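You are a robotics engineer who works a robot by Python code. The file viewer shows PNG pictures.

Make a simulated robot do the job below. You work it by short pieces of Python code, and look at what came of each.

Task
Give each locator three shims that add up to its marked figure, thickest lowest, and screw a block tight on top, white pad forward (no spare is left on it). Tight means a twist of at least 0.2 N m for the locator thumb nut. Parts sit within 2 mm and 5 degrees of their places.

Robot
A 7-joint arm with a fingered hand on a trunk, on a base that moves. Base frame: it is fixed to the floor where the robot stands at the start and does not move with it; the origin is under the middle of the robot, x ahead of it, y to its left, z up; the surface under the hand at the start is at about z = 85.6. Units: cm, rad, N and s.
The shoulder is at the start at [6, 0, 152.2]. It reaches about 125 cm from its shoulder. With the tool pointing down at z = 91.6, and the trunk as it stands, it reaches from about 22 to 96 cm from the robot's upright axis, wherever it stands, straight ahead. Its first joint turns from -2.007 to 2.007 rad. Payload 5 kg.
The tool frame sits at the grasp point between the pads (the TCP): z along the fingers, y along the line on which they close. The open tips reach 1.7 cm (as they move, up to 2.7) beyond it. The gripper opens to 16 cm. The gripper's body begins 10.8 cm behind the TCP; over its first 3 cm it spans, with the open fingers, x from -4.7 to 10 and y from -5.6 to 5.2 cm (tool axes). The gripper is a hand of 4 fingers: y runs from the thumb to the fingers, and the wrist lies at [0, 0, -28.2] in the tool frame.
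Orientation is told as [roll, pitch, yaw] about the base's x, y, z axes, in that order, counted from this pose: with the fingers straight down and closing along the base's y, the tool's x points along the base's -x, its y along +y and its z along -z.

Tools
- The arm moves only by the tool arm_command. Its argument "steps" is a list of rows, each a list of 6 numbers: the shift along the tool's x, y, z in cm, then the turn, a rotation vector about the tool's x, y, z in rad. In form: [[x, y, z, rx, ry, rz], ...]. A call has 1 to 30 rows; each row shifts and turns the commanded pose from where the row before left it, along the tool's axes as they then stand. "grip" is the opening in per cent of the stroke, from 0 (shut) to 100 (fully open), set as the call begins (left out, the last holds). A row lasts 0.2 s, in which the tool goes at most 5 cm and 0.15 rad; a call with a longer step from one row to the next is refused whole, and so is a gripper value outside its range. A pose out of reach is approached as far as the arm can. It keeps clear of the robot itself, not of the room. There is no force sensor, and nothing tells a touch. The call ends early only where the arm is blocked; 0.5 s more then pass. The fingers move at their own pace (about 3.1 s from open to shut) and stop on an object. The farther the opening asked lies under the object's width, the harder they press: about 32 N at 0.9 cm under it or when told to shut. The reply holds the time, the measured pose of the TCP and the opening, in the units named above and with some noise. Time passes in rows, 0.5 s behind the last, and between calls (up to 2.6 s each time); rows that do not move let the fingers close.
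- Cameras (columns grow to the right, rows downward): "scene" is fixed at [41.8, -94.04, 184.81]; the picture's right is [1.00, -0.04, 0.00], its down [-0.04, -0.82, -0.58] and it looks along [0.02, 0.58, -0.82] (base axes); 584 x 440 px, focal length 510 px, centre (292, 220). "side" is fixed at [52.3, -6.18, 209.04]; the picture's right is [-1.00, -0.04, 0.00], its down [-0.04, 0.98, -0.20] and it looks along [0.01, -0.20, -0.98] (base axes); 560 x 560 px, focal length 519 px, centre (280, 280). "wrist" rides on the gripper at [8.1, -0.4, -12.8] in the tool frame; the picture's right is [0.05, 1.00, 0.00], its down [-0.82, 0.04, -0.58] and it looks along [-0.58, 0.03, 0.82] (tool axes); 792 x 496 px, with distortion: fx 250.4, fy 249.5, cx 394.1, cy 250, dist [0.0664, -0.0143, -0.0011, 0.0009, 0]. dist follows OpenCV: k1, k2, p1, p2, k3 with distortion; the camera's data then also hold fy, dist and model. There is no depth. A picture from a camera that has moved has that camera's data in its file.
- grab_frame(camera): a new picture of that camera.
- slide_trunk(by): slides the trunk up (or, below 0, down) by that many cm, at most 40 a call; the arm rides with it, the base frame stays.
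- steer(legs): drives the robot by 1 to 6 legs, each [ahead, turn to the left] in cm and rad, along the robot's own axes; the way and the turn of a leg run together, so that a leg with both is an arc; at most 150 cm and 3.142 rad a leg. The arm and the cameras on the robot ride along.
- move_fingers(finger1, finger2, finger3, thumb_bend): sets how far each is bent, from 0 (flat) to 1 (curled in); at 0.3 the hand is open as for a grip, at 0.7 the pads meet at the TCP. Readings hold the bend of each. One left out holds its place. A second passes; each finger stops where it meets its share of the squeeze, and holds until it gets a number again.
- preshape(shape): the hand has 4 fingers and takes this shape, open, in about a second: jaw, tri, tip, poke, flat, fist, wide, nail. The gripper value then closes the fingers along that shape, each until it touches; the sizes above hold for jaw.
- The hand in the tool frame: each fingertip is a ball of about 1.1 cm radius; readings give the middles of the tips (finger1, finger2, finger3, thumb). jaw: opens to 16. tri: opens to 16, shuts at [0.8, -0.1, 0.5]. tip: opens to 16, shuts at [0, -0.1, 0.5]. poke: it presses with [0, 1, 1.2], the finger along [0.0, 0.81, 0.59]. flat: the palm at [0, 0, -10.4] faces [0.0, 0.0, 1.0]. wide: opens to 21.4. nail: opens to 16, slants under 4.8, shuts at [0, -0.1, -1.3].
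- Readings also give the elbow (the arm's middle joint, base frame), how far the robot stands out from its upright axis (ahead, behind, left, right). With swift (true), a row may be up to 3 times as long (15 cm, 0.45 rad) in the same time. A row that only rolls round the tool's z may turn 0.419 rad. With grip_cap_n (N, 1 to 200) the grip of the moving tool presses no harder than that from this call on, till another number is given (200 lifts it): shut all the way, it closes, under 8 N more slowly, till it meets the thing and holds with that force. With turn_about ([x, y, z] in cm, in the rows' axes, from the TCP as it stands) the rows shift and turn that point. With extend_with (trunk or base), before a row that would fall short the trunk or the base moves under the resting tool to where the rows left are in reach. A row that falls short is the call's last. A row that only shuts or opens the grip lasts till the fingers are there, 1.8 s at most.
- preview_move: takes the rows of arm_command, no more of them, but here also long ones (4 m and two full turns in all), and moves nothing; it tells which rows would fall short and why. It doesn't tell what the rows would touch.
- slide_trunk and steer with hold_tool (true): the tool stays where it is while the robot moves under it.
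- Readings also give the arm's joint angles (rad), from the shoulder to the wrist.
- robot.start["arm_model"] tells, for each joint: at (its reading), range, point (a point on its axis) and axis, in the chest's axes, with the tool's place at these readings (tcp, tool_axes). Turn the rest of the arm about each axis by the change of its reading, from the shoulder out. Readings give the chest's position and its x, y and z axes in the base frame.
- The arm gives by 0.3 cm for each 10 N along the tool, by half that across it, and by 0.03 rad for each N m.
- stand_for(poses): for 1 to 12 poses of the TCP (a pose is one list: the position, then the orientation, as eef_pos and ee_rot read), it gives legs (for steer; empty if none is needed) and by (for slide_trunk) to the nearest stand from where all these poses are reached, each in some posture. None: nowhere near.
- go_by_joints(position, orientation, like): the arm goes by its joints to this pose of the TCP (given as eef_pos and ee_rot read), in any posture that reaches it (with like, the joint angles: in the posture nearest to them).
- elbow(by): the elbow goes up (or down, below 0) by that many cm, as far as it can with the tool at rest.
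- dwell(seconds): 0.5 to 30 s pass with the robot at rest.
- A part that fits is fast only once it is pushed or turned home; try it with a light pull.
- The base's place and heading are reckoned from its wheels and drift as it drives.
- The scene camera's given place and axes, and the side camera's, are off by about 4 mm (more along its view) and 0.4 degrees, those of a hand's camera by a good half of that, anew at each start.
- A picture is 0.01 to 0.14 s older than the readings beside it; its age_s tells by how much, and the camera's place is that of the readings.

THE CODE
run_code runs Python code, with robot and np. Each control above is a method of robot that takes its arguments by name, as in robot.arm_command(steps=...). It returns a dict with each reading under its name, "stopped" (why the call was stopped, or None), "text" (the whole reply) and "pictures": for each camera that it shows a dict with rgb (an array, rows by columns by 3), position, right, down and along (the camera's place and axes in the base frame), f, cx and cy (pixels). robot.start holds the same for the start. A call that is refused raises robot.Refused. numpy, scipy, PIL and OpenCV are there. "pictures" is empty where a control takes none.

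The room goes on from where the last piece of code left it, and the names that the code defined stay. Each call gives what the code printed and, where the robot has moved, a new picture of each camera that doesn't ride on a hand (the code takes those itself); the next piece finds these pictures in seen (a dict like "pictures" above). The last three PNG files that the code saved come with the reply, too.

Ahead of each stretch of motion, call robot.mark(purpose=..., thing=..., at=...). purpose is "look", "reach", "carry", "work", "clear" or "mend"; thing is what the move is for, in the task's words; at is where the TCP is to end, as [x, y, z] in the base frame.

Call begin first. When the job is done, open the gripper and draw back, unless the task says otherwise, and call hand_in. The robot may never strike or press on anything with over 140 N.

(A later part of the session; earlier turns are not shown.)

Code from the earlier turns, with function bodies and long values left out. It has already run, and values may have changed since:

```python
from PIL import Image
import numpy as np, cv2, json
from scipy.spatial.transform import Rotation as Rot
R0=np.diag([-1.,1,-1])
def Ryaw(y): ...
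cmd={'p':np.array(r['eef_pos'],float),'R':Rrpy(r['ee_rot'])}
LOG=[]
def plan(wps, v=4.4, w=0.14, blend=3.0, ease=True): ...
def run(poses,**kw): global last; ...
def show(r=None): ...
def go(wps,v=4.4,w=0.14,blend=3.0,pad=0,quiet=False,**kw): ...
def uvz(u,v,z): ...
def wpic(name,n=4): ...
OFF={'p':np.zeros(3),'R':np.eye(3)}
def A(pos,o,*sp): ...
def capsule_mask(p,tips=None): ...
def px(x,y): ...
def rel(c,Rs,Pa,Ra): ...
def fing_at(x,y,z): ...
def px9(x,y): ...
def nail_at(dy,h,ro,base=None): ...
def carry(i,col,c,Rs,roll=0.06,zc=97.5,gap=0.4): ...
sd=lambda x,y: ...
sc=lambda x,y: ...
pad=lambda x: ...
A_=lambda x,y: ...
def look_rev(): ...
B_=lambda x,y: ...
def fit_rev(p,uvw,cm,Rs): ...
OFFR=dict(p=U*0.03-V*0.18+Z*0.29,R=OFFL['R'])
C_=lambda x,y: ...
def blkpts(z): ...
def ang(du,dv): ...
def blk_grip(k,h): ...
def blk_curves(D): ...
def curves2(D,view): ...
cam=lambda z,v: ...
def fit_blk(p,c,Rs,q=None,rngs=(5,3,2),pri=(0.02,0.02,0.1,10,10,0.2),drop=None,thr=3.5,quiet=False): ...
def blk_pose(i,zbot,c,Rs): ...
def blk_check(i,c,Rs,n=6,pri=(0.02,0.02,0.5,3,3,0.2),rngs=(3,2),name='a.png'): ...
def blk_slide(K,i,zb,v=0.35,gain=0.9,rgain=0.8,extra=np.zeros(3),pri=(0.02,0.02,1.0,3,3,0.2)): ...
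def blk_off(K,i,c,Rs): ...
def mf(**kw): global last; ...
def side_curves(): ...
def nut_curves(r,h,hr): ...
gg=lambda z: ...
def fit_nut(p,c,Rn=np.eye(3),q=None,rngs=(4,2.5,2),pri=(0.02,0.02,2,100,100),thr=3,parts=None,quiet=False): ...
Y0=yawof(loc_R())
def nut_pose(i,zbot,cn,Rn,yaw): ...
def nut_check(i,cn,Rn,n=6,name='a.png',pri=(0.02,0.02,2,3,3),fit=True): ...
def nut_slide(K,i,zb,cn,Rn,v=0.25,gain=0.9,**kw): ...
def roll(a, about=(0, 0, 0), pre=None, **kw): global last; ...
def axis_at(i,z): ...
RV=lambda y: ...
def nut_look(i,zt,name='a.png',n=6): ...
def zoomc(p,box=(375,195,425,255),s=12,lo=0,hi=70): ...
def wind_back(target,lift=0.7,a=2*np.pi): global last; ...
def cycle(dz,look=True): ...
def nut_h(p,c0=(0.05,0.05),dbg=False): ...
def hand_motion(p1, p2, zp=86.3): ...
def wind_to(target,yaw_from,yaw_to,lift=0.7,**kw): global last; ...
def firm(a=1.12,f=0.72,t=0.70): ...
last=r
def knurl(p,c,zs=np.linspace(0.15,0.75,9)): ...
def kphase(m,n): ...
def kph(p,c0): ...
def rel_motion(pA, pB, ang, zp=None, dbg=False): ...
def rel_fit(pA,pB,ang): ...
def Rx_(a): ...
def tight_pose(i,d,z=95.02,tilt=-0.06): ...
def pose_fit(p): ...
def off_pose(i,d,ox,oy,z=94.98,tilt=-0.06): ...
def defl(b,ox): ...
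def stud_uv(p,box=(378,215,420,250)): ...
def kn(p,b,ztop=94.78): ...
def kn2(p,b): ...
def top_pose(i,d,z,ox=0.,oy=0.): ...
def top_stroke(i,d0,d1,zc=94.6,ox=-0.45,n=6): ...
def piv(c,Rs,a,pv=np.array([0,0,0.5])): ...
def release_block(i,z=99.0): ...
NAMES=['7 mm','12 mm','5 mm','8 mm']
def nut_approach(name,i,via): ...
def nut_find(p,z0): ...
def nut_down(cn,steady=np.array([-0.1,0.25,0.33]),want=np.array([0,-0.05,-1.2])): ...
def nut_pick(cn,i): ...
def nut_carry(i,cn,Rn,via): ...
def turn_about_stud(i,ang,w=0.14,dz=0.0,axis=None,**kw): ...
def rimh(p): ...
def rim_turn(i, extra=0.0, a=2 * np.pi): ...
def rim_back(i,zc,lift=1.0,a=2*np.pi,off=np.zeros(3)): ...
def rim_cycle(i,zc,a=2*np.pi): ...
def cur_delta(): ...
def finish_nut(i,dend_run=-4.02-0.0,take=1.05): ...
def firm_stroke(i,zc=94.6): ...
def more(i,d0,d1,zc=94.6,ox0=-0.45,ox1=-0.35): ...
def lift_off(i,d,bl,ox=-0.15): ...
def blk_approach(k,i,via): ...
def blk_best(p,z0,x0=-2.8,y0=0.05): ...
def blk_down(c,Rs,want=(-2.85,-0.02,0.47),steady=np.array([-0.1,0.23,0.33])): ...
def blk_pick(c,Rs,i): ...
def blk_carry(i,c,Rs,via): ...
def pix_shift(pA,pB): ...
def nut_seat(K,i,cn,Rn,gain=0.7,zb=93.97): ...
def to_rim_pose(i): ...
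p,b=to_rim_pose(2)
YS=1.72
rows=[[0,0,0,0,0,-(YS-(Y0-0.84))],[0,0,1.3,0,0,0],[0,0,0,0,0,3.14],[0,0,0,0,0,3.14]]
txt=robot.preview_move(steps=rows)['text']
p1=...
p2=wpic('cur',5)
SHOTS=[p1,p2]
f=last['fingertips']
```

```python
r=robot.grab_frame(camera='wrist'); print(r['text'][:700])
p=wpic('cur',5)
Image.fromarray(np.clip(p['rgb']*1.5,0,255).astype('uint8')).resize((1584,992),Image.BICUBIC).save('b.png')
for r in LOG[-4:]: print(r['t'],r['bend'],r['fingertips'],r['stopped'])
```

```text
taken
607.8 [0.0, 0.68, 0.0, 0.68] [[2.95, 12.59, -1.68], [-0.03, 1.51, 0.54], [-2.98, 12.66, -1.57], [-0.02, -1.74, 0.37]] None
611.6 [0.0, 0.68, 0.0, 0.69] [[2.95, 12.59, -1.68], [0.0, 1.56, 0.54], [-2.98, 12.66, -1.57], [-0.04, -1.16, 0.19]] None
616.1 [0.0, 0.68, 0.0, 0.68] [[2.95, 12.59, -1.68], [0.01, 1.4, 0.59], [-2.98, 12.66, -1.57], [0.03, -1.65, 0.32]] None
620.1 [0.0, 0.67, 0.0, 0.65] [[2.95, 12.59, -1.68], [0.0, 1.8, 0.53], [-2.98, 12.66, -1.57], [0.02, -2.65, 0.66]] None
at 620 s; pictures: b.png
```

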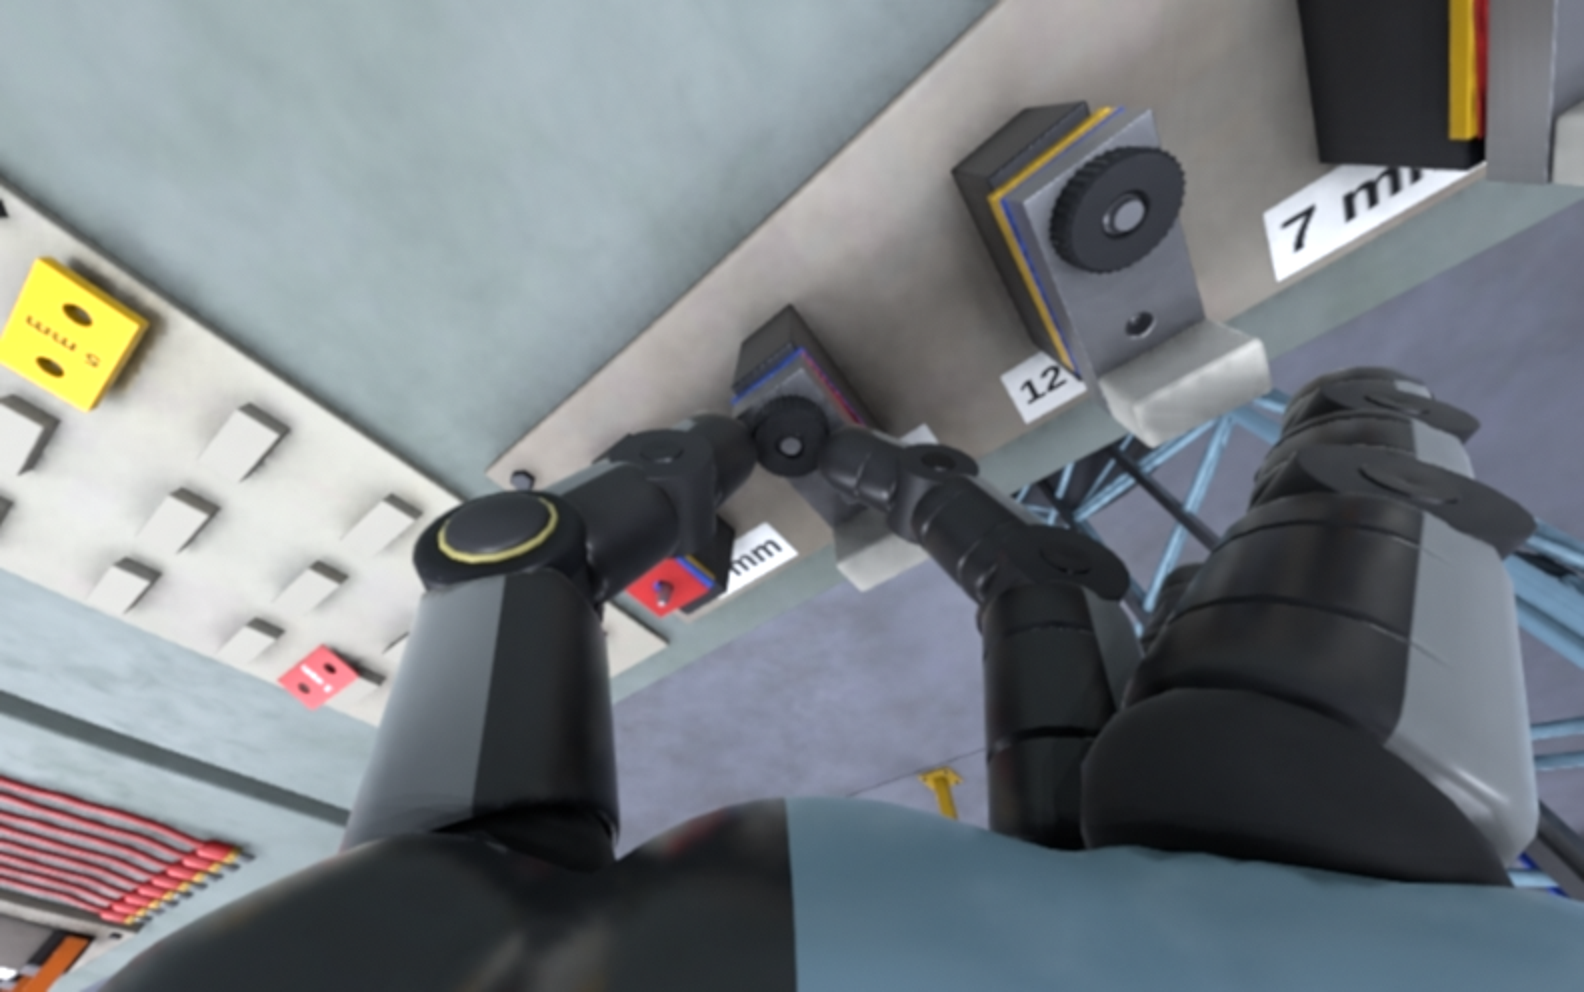

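```python
rim_back(2,95.9,lift=1.5)
print(last['fingertips'][1::2])
f=last['fingertips']
if f[1][1]<1.8 and f[3][1]>-2.0:
    rim_turn(2,0)
    p=wpic('cur',5); SHOTS.append(p); print(last['fingertips'][1::2],last['eef_pos']); nut_h(p)
    Image.fromarray(np.hstack([zoomc(x,(360,175,430,250),6,0,160) for x in SHOTS[-4:]])).save('a.png')
```

```text
t 624.7 uvz [21.492 60.169 96.34 ] err [-0.034  0.138  0.88 ] rerr [0.001 0.    0.002] w 13.26 tips [-0.05, 1.45, 0.57] [0.03, -1.71, 0.36] q [0.302, 1.122, -0.213, 2.133, -1.091, -0.22, -2.606]
[[-0.05, 1.45, 0.57], [0.03, -1.71, 0.36]]
t 628.7 uvz [21.5  60.24 96.26] err [0.026 0.098 0.8  ] rerr [ 0.001  0.002 -0.001] w 13.03 tips [-0.05, 1.62, 0.58] [0.05, -1.42, 0.44] q [1.063, 1.255, 0.569, 2.129, 1.272, -0.569, 0.908]
[[-0.05, 1.62, 0.58], [0.05, -1.42, 0.44]] [59.81, -22.67, 96.26]
stud in tool [0.49 0.21 0.14] 1.34 nut top - stud top 0.489 side -0.15
at 629 s; pictures: scene, side, a.png
```

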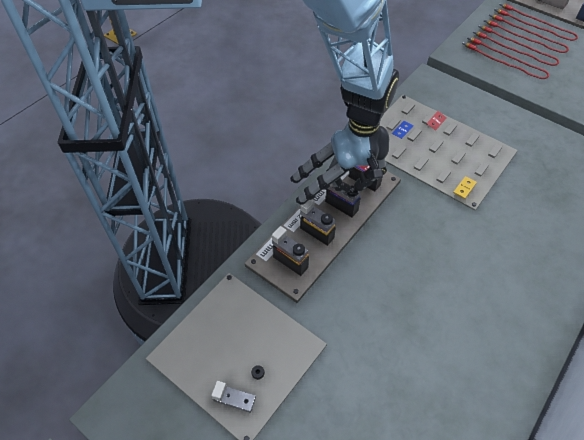

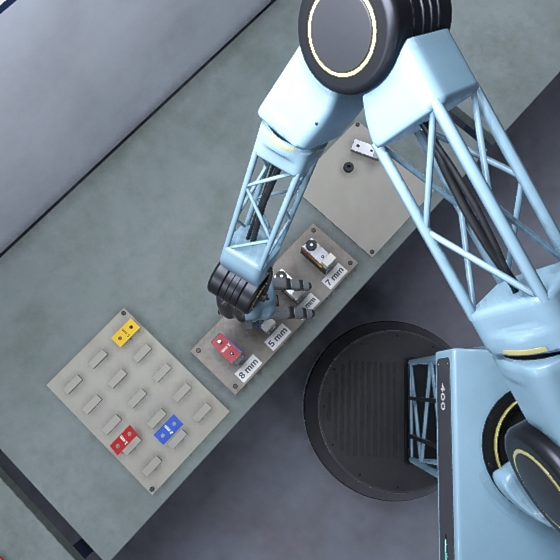

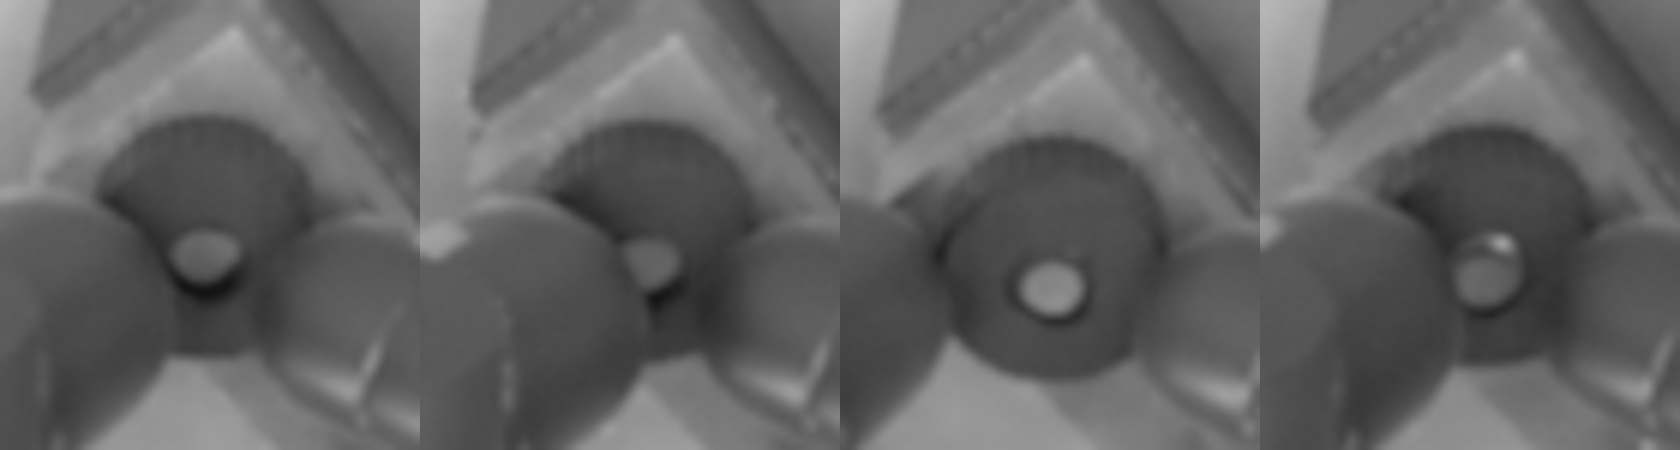

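```python
b1,b2,p1,p2=finish_nut(2,take=1.35)
```

```text
t 632.8 uvz [21.441 60.002 96.27 ] err [-0.194  0.208  0.91 ] rerr [0.006 0.003 0.   ] w 13.22 tips [0.02, 1.49, 0.56] [0.06, -1.66, 0.36] q [0.443, 1.105, -0.07, 2.128, -0.679, -0.105, -2.262]
t 634.3 uvz [21.593 60.056 96.03 ] err [-0.054  0.288  0.67 ] rerr [ 0.002 -0.002  0.004] w 13.19 tips [-0.07, 1.54, 0.53] [0.02, -1.57, 0.24] q [0.504, 1.105, -0.005, 2.129, -0.059, -0.091, -1.562]
delta 0.2500000000000006
light (array([21.485, 60.145, 96.122]), np.float64(1.116947960416063), 80, 0.10105643161333444) [[-0.07, 1.54, 0.53], [0.02, -1.57, 0.24]]
t 635.4 uvz [21.63  60.208 95.78 ] err [0.086 0.218 1.62 ] rerr [ 0.    -0.003  0.004] w 13.25 tips [-0.05, 1.71, 0.55] [0.07, -1.68, 0.25] q [0.511, 1.114, 0.003, 2.122, 0.03, -0.094, -1.656]
press (array([21.51 , 60.166, 95.833]), np.float64(1.1180338366320652), 80, 0.08433256732078742) [[-0.05, 1.71, 0.55], [0.07, -1.68, 0.25]] force 41 (array([ 0.009, -0.02 ,  1.053]), array([ 0.05, -0.94]))
t 637.0 uvz [21.591 60.255 95.92 ] err [-0.162  0.526  1.76 ] rerr [0.001 0.003 0.009] w 13.28 tips [-0.05, 1.7, 0.76] [0.05, -1.73, 0.43] q [0.531, 1.112, 0.021, 2.115, 0.258, -0.082, -1.4]
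turned (array([21.481, 60.308, 95.951]), np.float64(0.627655657099056), 115, 0.09383426596464547) [[-0.05, 1.7, 0.76], [0.05, -1.73, 0.43]] (array([ 0.139, -0.02 ,  1.172]), array([ 0.05, -1.47])) lag vs start 0.0096 vs mean free 0.0177
at 637 s; pictures: scene, side, a.png
```

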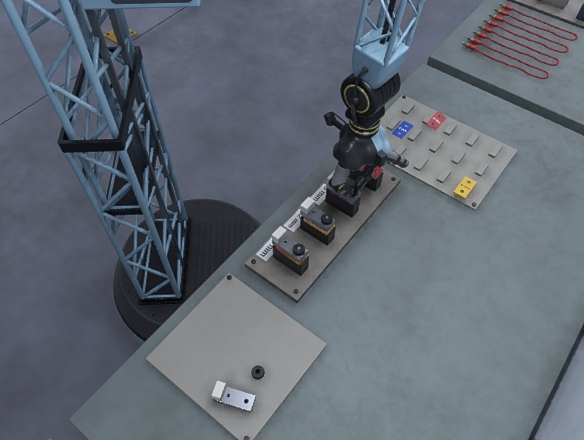

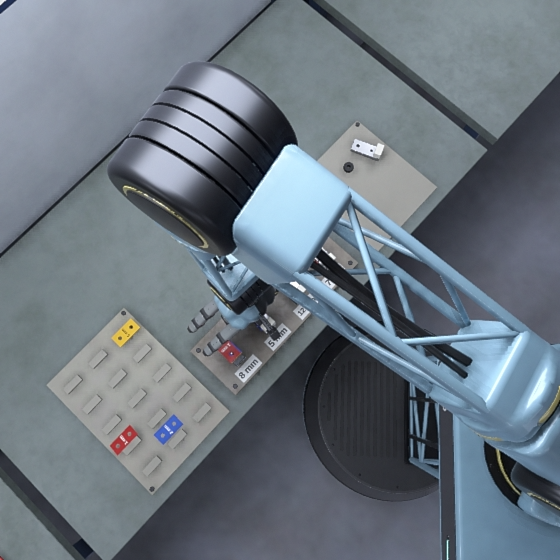

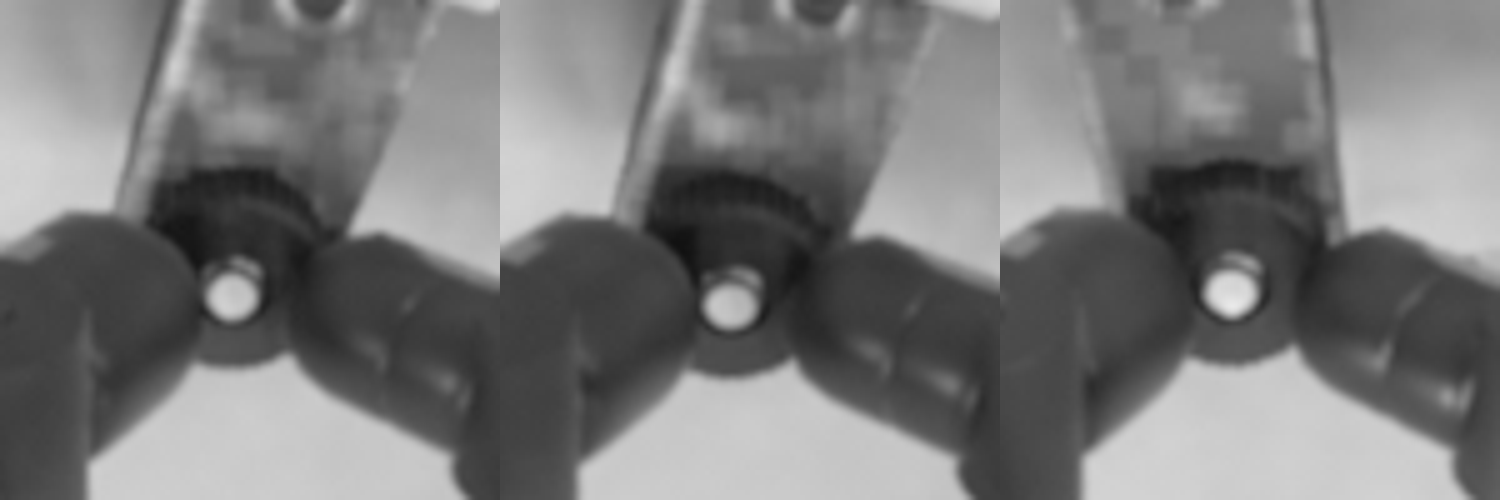

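```python
p3,b3=more(2,-0.25,-0.45)
Image.fromarray(np.hstack([zoomc(x,(350,165,450,265),5,0,160) for x in (p1,p2,p3)])).save('a.png')
if b3[1]+0.45-0.860>0.017:
    p4,b4=lift_off(2,-0.45,b3)
```

```text
t 638.0 uvz [21.43  60.405 95.87 ] err [-0.034  0.258  1.71 ] rerr [0.002 0.003 0.011] w 13.29 tips [0.0, 1.81, 0.69] [0.05, -1.73, 0.43] q [0.541, 1.112, 0.03, 2.114, 0.349, -0.082, -1.297]
turned (array([21.392, 60.442, 95.927]), np.float64(0.42555831600527005), 107, 0.10790503749794922) [[0.0, 1.81, 0.69], [0.05, -1.73, 0.43]] (array([ 0.29 , -0.024,  1.148]), array([0.06, 1.85])) vs mean free 0.0156
at 638 s; pictures: scene, side, a.png
```

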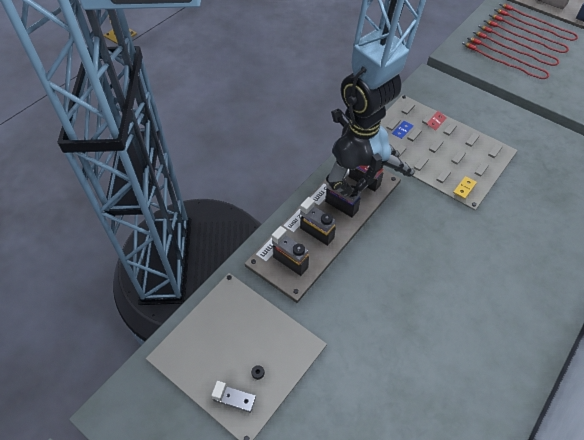

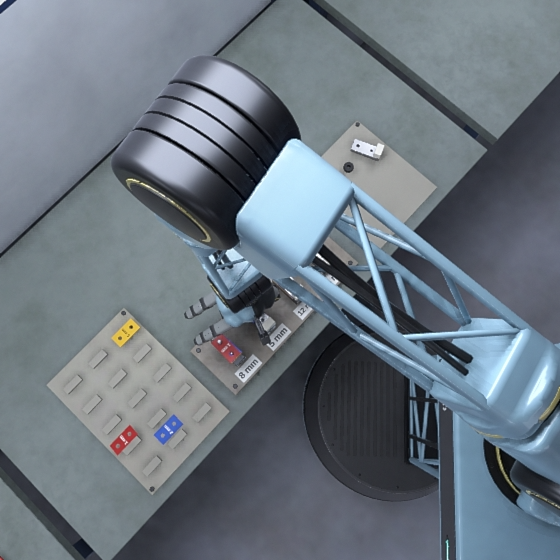

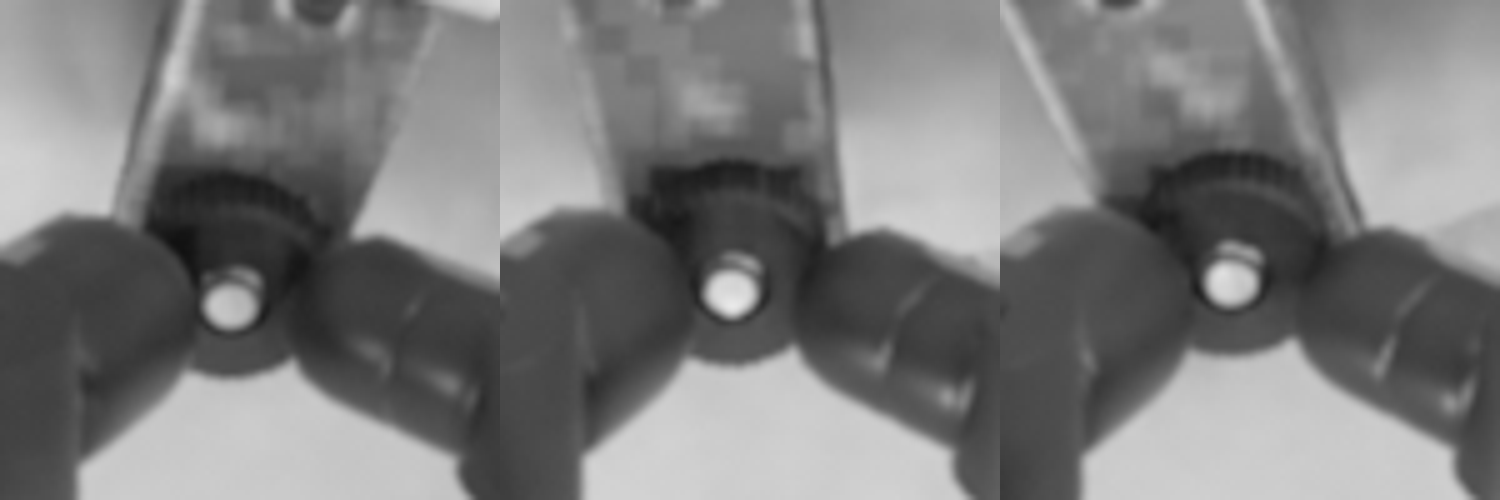

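```python
p4,b4=lift_off(2,-0.45,b3,ox=-0.3)
print('peak lag at the earlier stop',b2[1]+0.25-(b4[1]+0.45))
```

```text
t 639.2 uvz [21.376 60.543 98.35 ] err [0.056 0.082 0.59 ] rerr [ 0.001  0.003 -0.006] w 13.29 tips [-0.02, 1.37, 0.61] [0.05, -1.73, 0.43] q [0.536, 1.059, 0.024, 2.149, 0.349, -0.066, -1.279]
free (array([21.352, 60.381, 98.295]), np.float64(0.40989910151918174), 109, 0.10985293993235837) spring-back 0.0157 => 0.52 N m
stud in tool [0.24 0.04 0.32] 3.37 nut top - stud top -0.092 side 0.14
peak lag at the earlier stop 0.017756555579874322
at 639 s; pictures: scene, side, b.png
```

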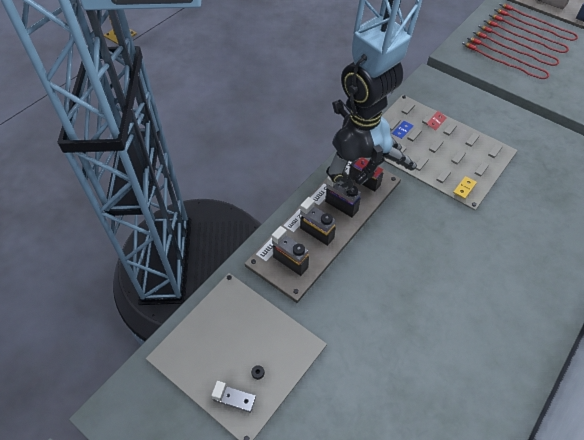

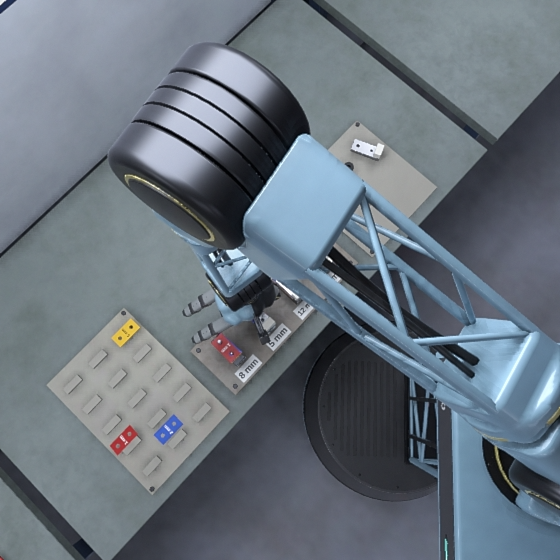

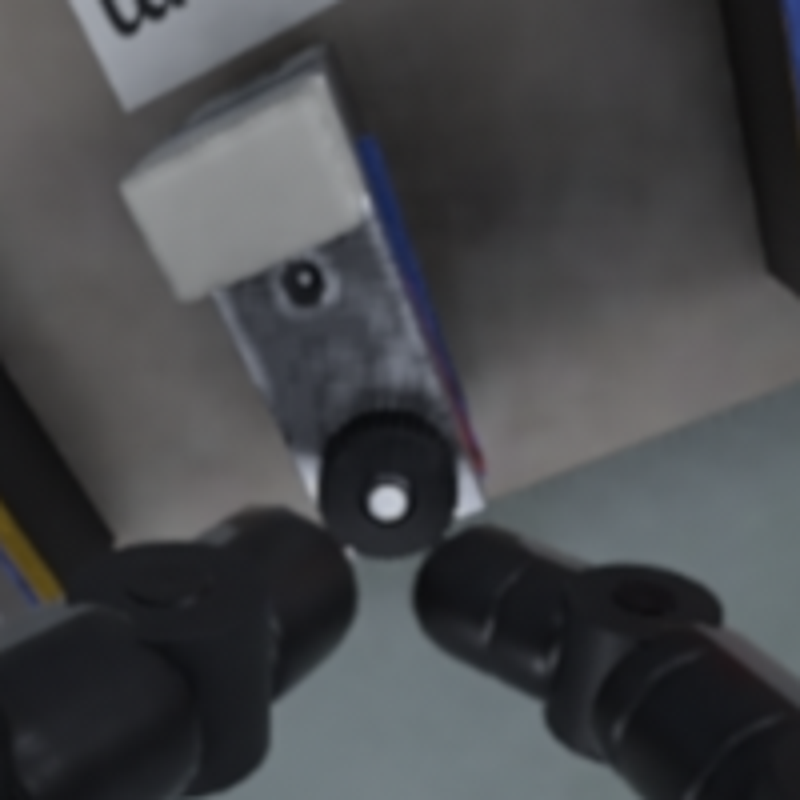

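```python
def blk_approach(k,i,via):
    OFF.update(OFFR)
    g=blk_grip(k,3.6)
    robot.mark(purpose="reach", thing="block for the %s locator"%NAMES[i], at=[float(x) for x in blk_grip(k,0.3)[0]])
    r=robot.preshape(shape='tip'); last.update(r)
    go(via+[A(g[0]+np.array([0,0,2.0]),g[1]),A(*g)],grip=25,grip_cap_n=20,v=3.8)
    p=wpic('cur',6); capsule_mask(p)
    c,Rs=blk_best(p,last['eef_pos'][2]-86.96)
    print(last['fingertips'])
    return p,c,Rs
p,c,Rs=blk_approach(4,3,[A(uvz(6,63,98.9),Ryaw(Y0-0.2)),A(uvz(-15,66,97.4),Ryaw(Y0+0.15))])
```

```text
t 643.8 uvz [-28.556  67.308  90.89 ] err [-0.158  0.239  0.38 ] rerr [ 0.004 -0.    -0.007] w 4.02 tips [0.02, 3.02, 0.61] [0.06, -3.28, 0.45] q [1.463, 1.295, 0.131, 1.552, -0.403, 0.326, -2.265]
block [-2.726 -0.092  4.011] -0.00291267119299284 81 0.15929395620841866
[[2.96, 12.52, -1.49], [0.02, 3.02, 0.61], [-3.04, 12.55, -1.51], [0.06, -3.28, 0.45]]
at 644 s; pictures: scene, side, a.png
```

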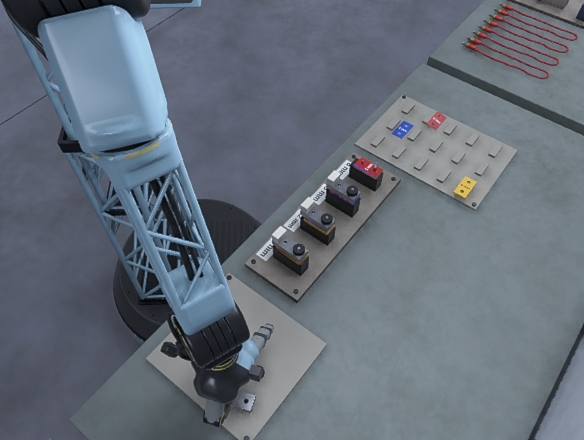

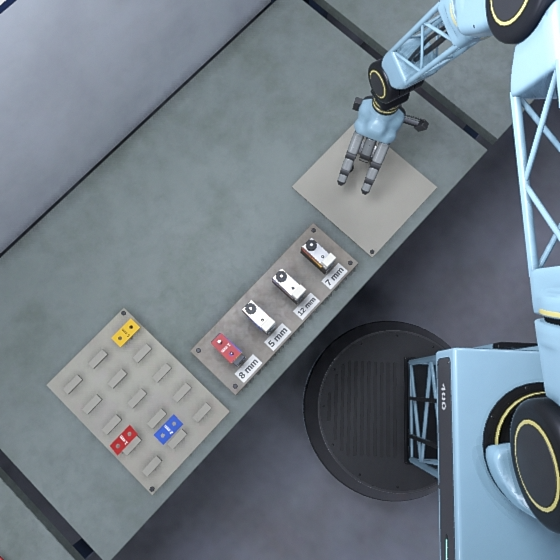

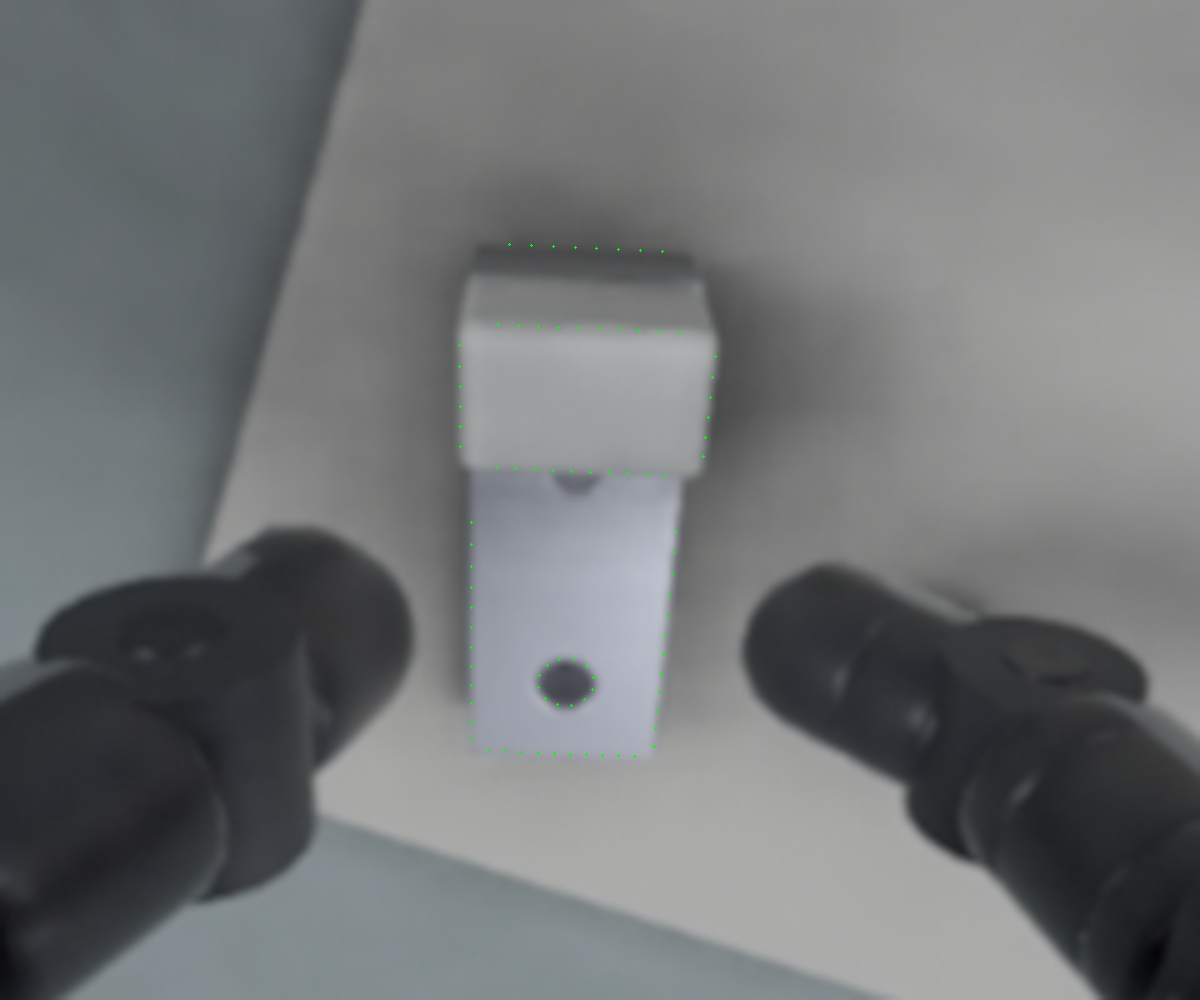

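```python
c,Rs=blk_down(c,Rs)
if abs(c[0]+2.85)<0.17 and abs(c[1])<0.2 and 0.3<c[2]<0.6:
    pH,c,Rs=blk_pick(c,Rs,3)
```

```text
t 644.9 uvz [-28.572  67.151  87.41 ] err [-0.1    0.357  0.406] rerr [ 0.003 -0.    -0.009] w 3.98 tips [0.02, 3.02, 0.61] [0.06, -3.28, 0.45] q [1.461, 1.358, 0.124, 1.503, -0.412, 0.309, -2.262]
block [-2.903 -0.09   0.441] -0.003839451851276009 80 0.1403957069094087
t 646.6 uvz [-28.585  67.135  87.36 ] err [-0.12   0.357  0.356] rerr [ 0.003 -0.    -0.009] w 2.7 tips [-0.04, 2.24, 0.6] [-0.02, -2.57, 0.3] q [1.459, 1.358, 0.124, 1.503, -0.412, 0.309, -2.262]
t 647.8 uvz [-28.677  67.227  89.56 ] err [-0.11   0.227  0.356] rerr [ 0.004 -0.    -0.009] w 2.68 tips [-0.04, 2.24, 0.6] [-0.02, -2.57, 0.3] q [1.468, 1.318, 0.129, 1.536, -0.414, 0.318, -2.262]
t 648.8 uvz [-28.672  67.249  89.55 ] err [-0.09   0.217  0.346] rerr [ 0.004 -0.    -0.009] w 13.51 tips [-0.04, 2.24, 0.6] [-0.02, -2.57, 0.3] q [1.468, 1.318, 0.131, 1.536, -0.414, 0.319, -2.262]
block [-2.94  -0.028  0.387] [ 0.033 -0.016 -0.006] 60 0.14
[[3.0, 12.03, -1.23], [-0.04, 2.24, 0.6], [-3.08, 12.03, -1.03], [-0.02, -2.57, 0.3]]
at 649 s; pictures: scene, side, a.png
```

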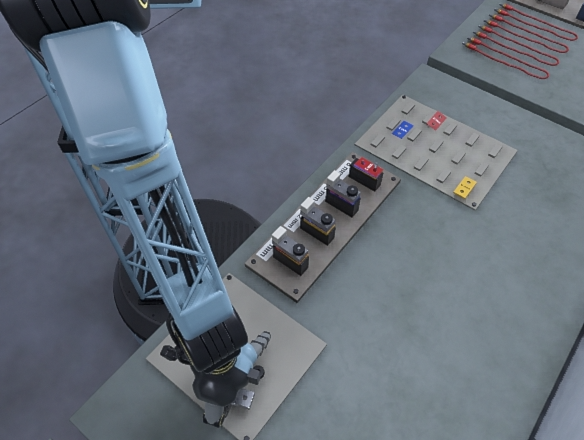

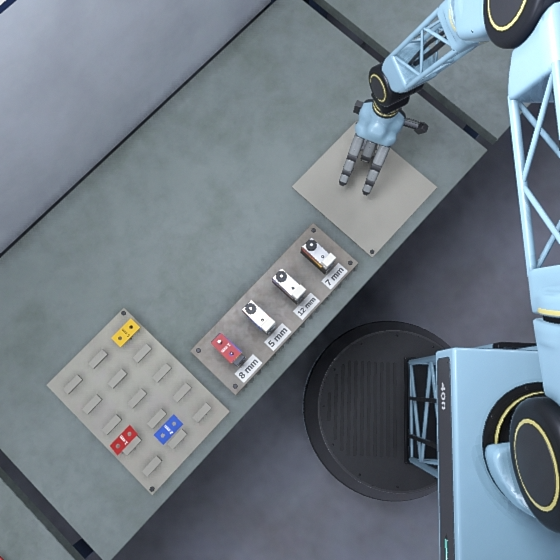

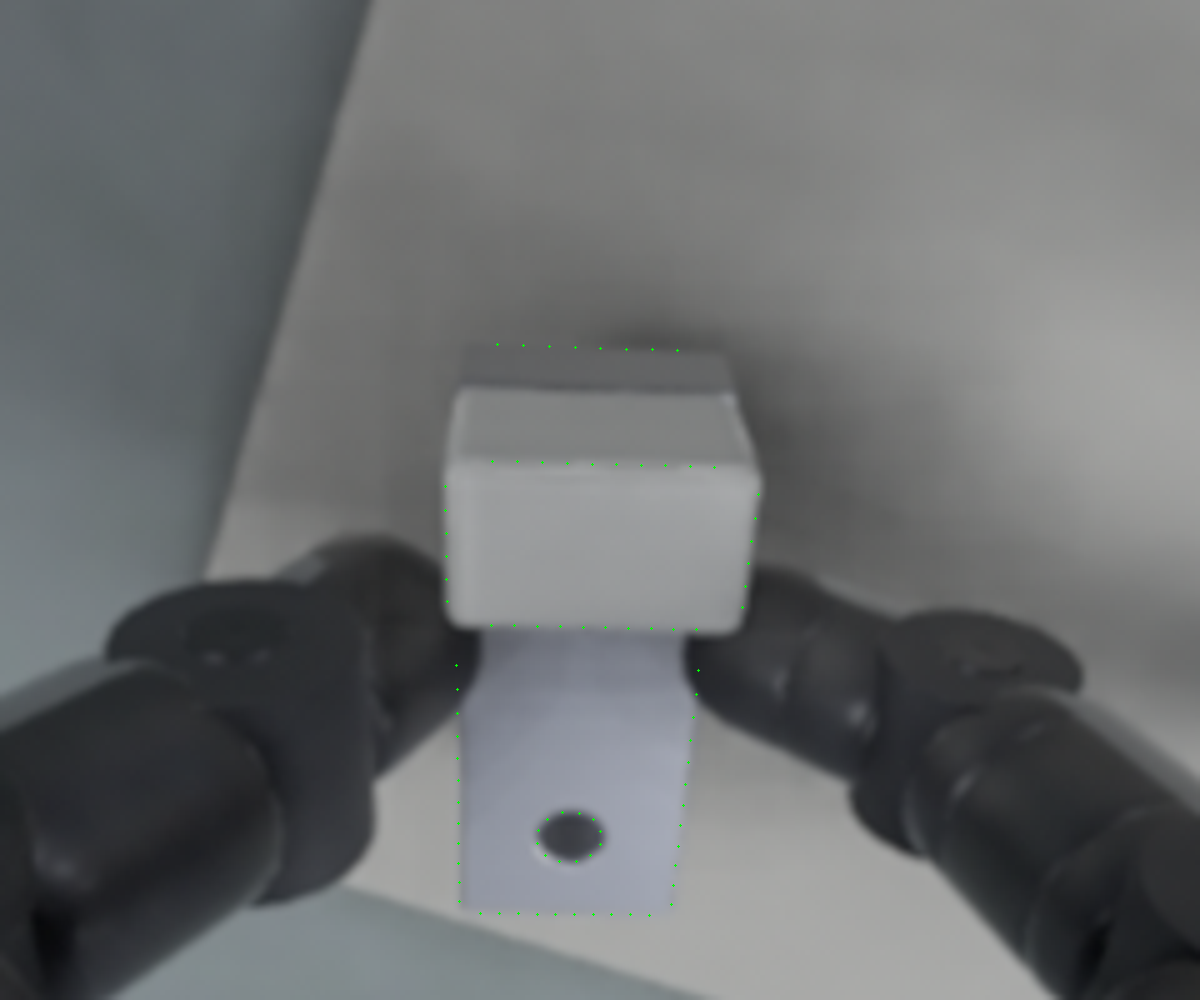

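```python
CUR=3
cF=c.copy(); RF=Rot.from_rotvec([0.025,-0.018,-0.003]).as_matrix()@R0
K,KF=blk_carry(3,cF,RF,lambda R:[A(uvz(-26,66.8,94.0),cmd['R']),A(uvz(-14,65,98.5),Ryaw(Y0+0.2))])
Image.fromarray(np.hstack([np.clip(x['rgb'][155:290,355:445],0,255).astype('uint8') for x in (pH,K['p'])])).resize((180*6,135*6),Image.BICUBIC).save('b.png')
```

```text
t 653.7 uvz [31.469 57.127 97.24 ] err [-0.188  0.189  0.535] rerr [0.001 0.001 0.003] w 13.71 tips [-0.04, 2.24, 0.6] [-0.02, -2.57, 0.3] q [0.347, 1.082, 0.045, 2.133, 0.161, -0.063, -1.347]
block [-3.233  0.014  0.731] [ 0.019 -0.035 -0.008] 62 0.21
cam 106 0.1 off [ 0.113 -0.225  0.622] | stud hole z 95.18 [-0.105 -0.2  ] pin hole z 95.12 [-0.063 -0.201] turn needed (u,v,z) [ 0.015 -0.003 -0.012]
  fixed pose: stud hole z 95.52 [-0.046  0.109] pin hole z 95.53 [-0.024  0.109] turn [-0.002  0.003 -0.006]
at 654 s; pictures: scene, side, a.png, b.png
```

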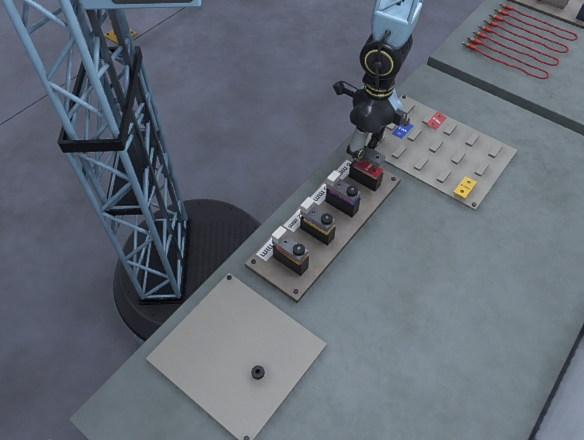

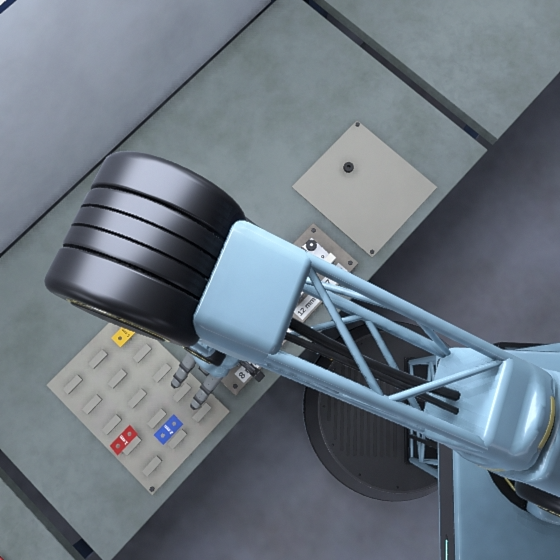

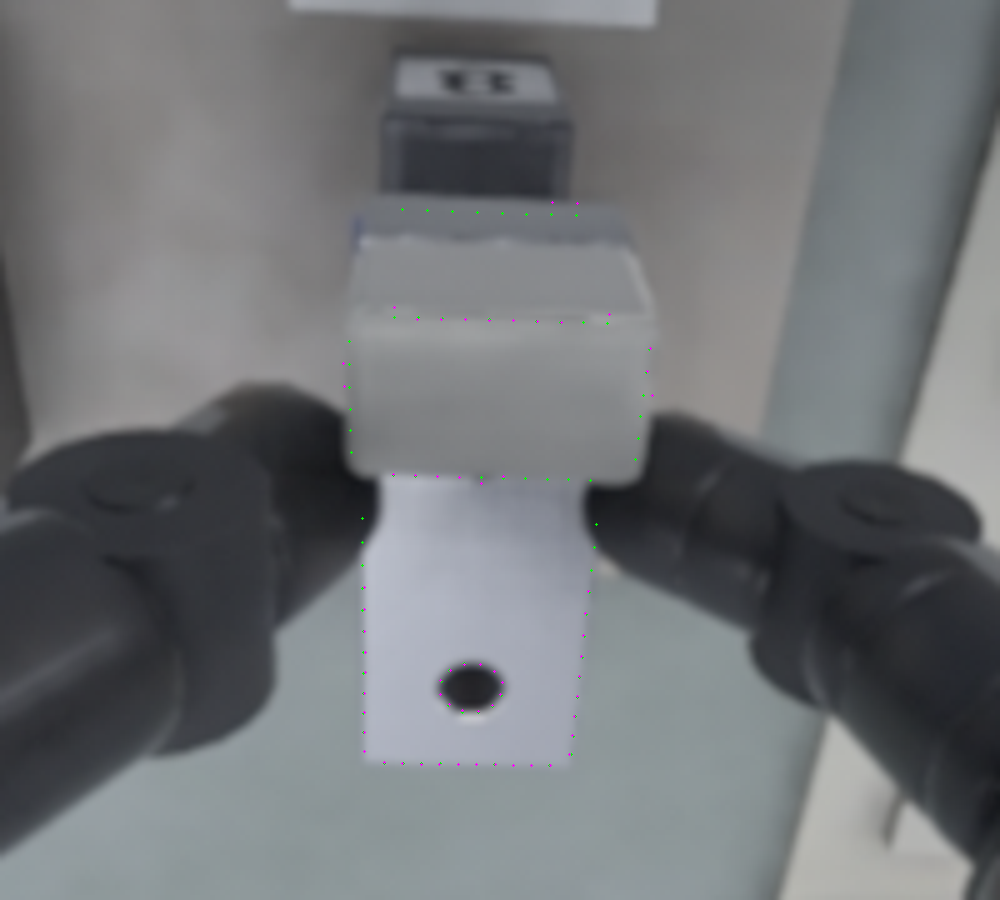

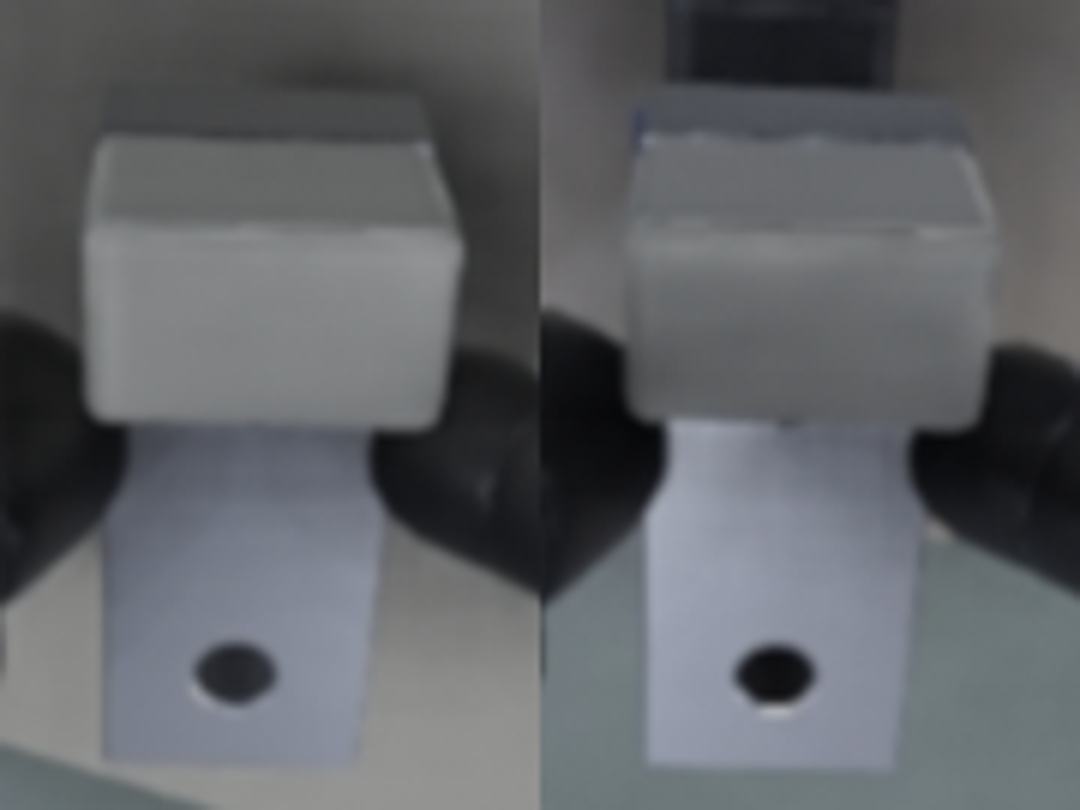

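```python
K=blk_slide(KF,3,94.3,v=0.3,gain=0.55,rgain=0.6)
KF=blk_off(K,3,cF,RF)
```

```text
t 655.3 uvz [31.579 57.256 95.98 ] err [-0.051  0.239  0.504] rerr [ 0.001  0.005 -0.   ] w 13.71 tips [-0.04, 2.24, 0.6] [-0.02, -2.57, 0.3] q [0.361, 1.11, 0.059, 2.117, 0.309, -0.075, -1.497]
block [-3.112  0.015  0.591] [ 0.006 -0.025 -0.009] 65 0.3
cam 101 0.1 off [ 0.029 -0.185  0.514] | stud hole z 93.98 [ 0.009 -0.163] pin hole z 93.97 [ 0.022 -0.163] turn needed (u,v,z) [ 0.003 -0.016 -0.004]
  fixed pose: stud hole z 94.18 [0.081 0.015] pin hole z 94.20 [0.073 0.015] turn [-0.004  0.003  0.002]
at 655 s; pictures: scene, side, a.png
```

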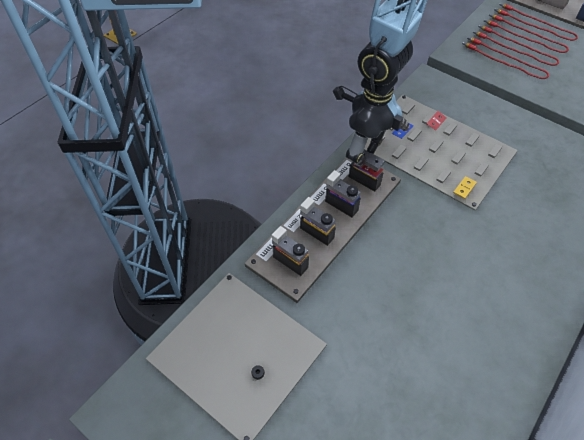

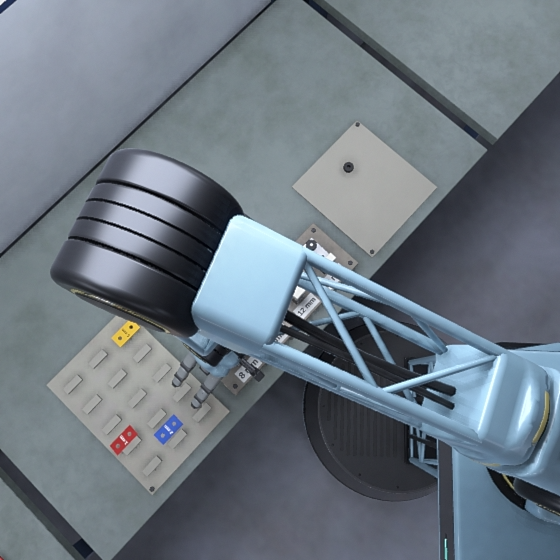

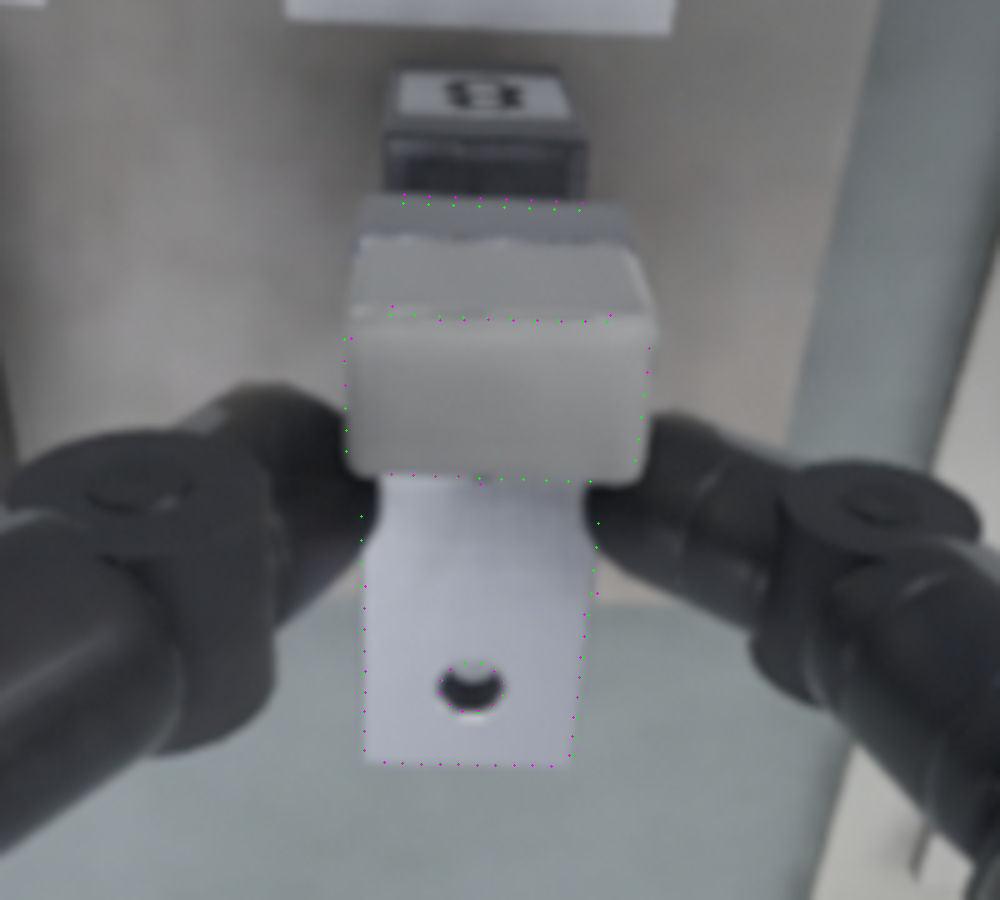

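```python
K=blk_slide(KF,3,92.7,v=0.35,gain=0.5,rgain=0.3)
KF=blk_off(K,3,cF,RF)
Image.fromarray(np.hstack([np.clip(x['rgb'][155:290,355:445],0,255).astype('uint8') for x in (pH,K['p'])])).resize((180*6,135*6),Image.BICUBIC).save('b.png')
```

```text
t 656.5 uvz [31.595 57.321 94.98 ] err [-0.019  0.185  0.991] rerr [ 0.     0.005 -0.001] w 13.7 tips [-0.1, 2.14, 0.44] [0.06, -2.4, 0.31] q [0.363, 1.133, 0.061, 2.103, 0.304, -0.087, -1.492]
block [-3.008  0.035  0.193] [ 0.005 -0.062 -0.011] 41 0.22
cam 96 0.1 off [ 0.07  -0.249  0.979] | stud hole z 93.36 [-0.081 -0.06 ] pin hole z 93.21 [-0.066 -0.063] turn needed (u,v,z) [ 0.041 -0.016 -0.005]
  fixed pose: stud hole z 93.16 [0.005 0.072] pin hole z 93.17 [-0.005  0.072] turn [-0.003  0.003  0.003]
at 657 s; pictures: scene, side, a.png, b.png
```

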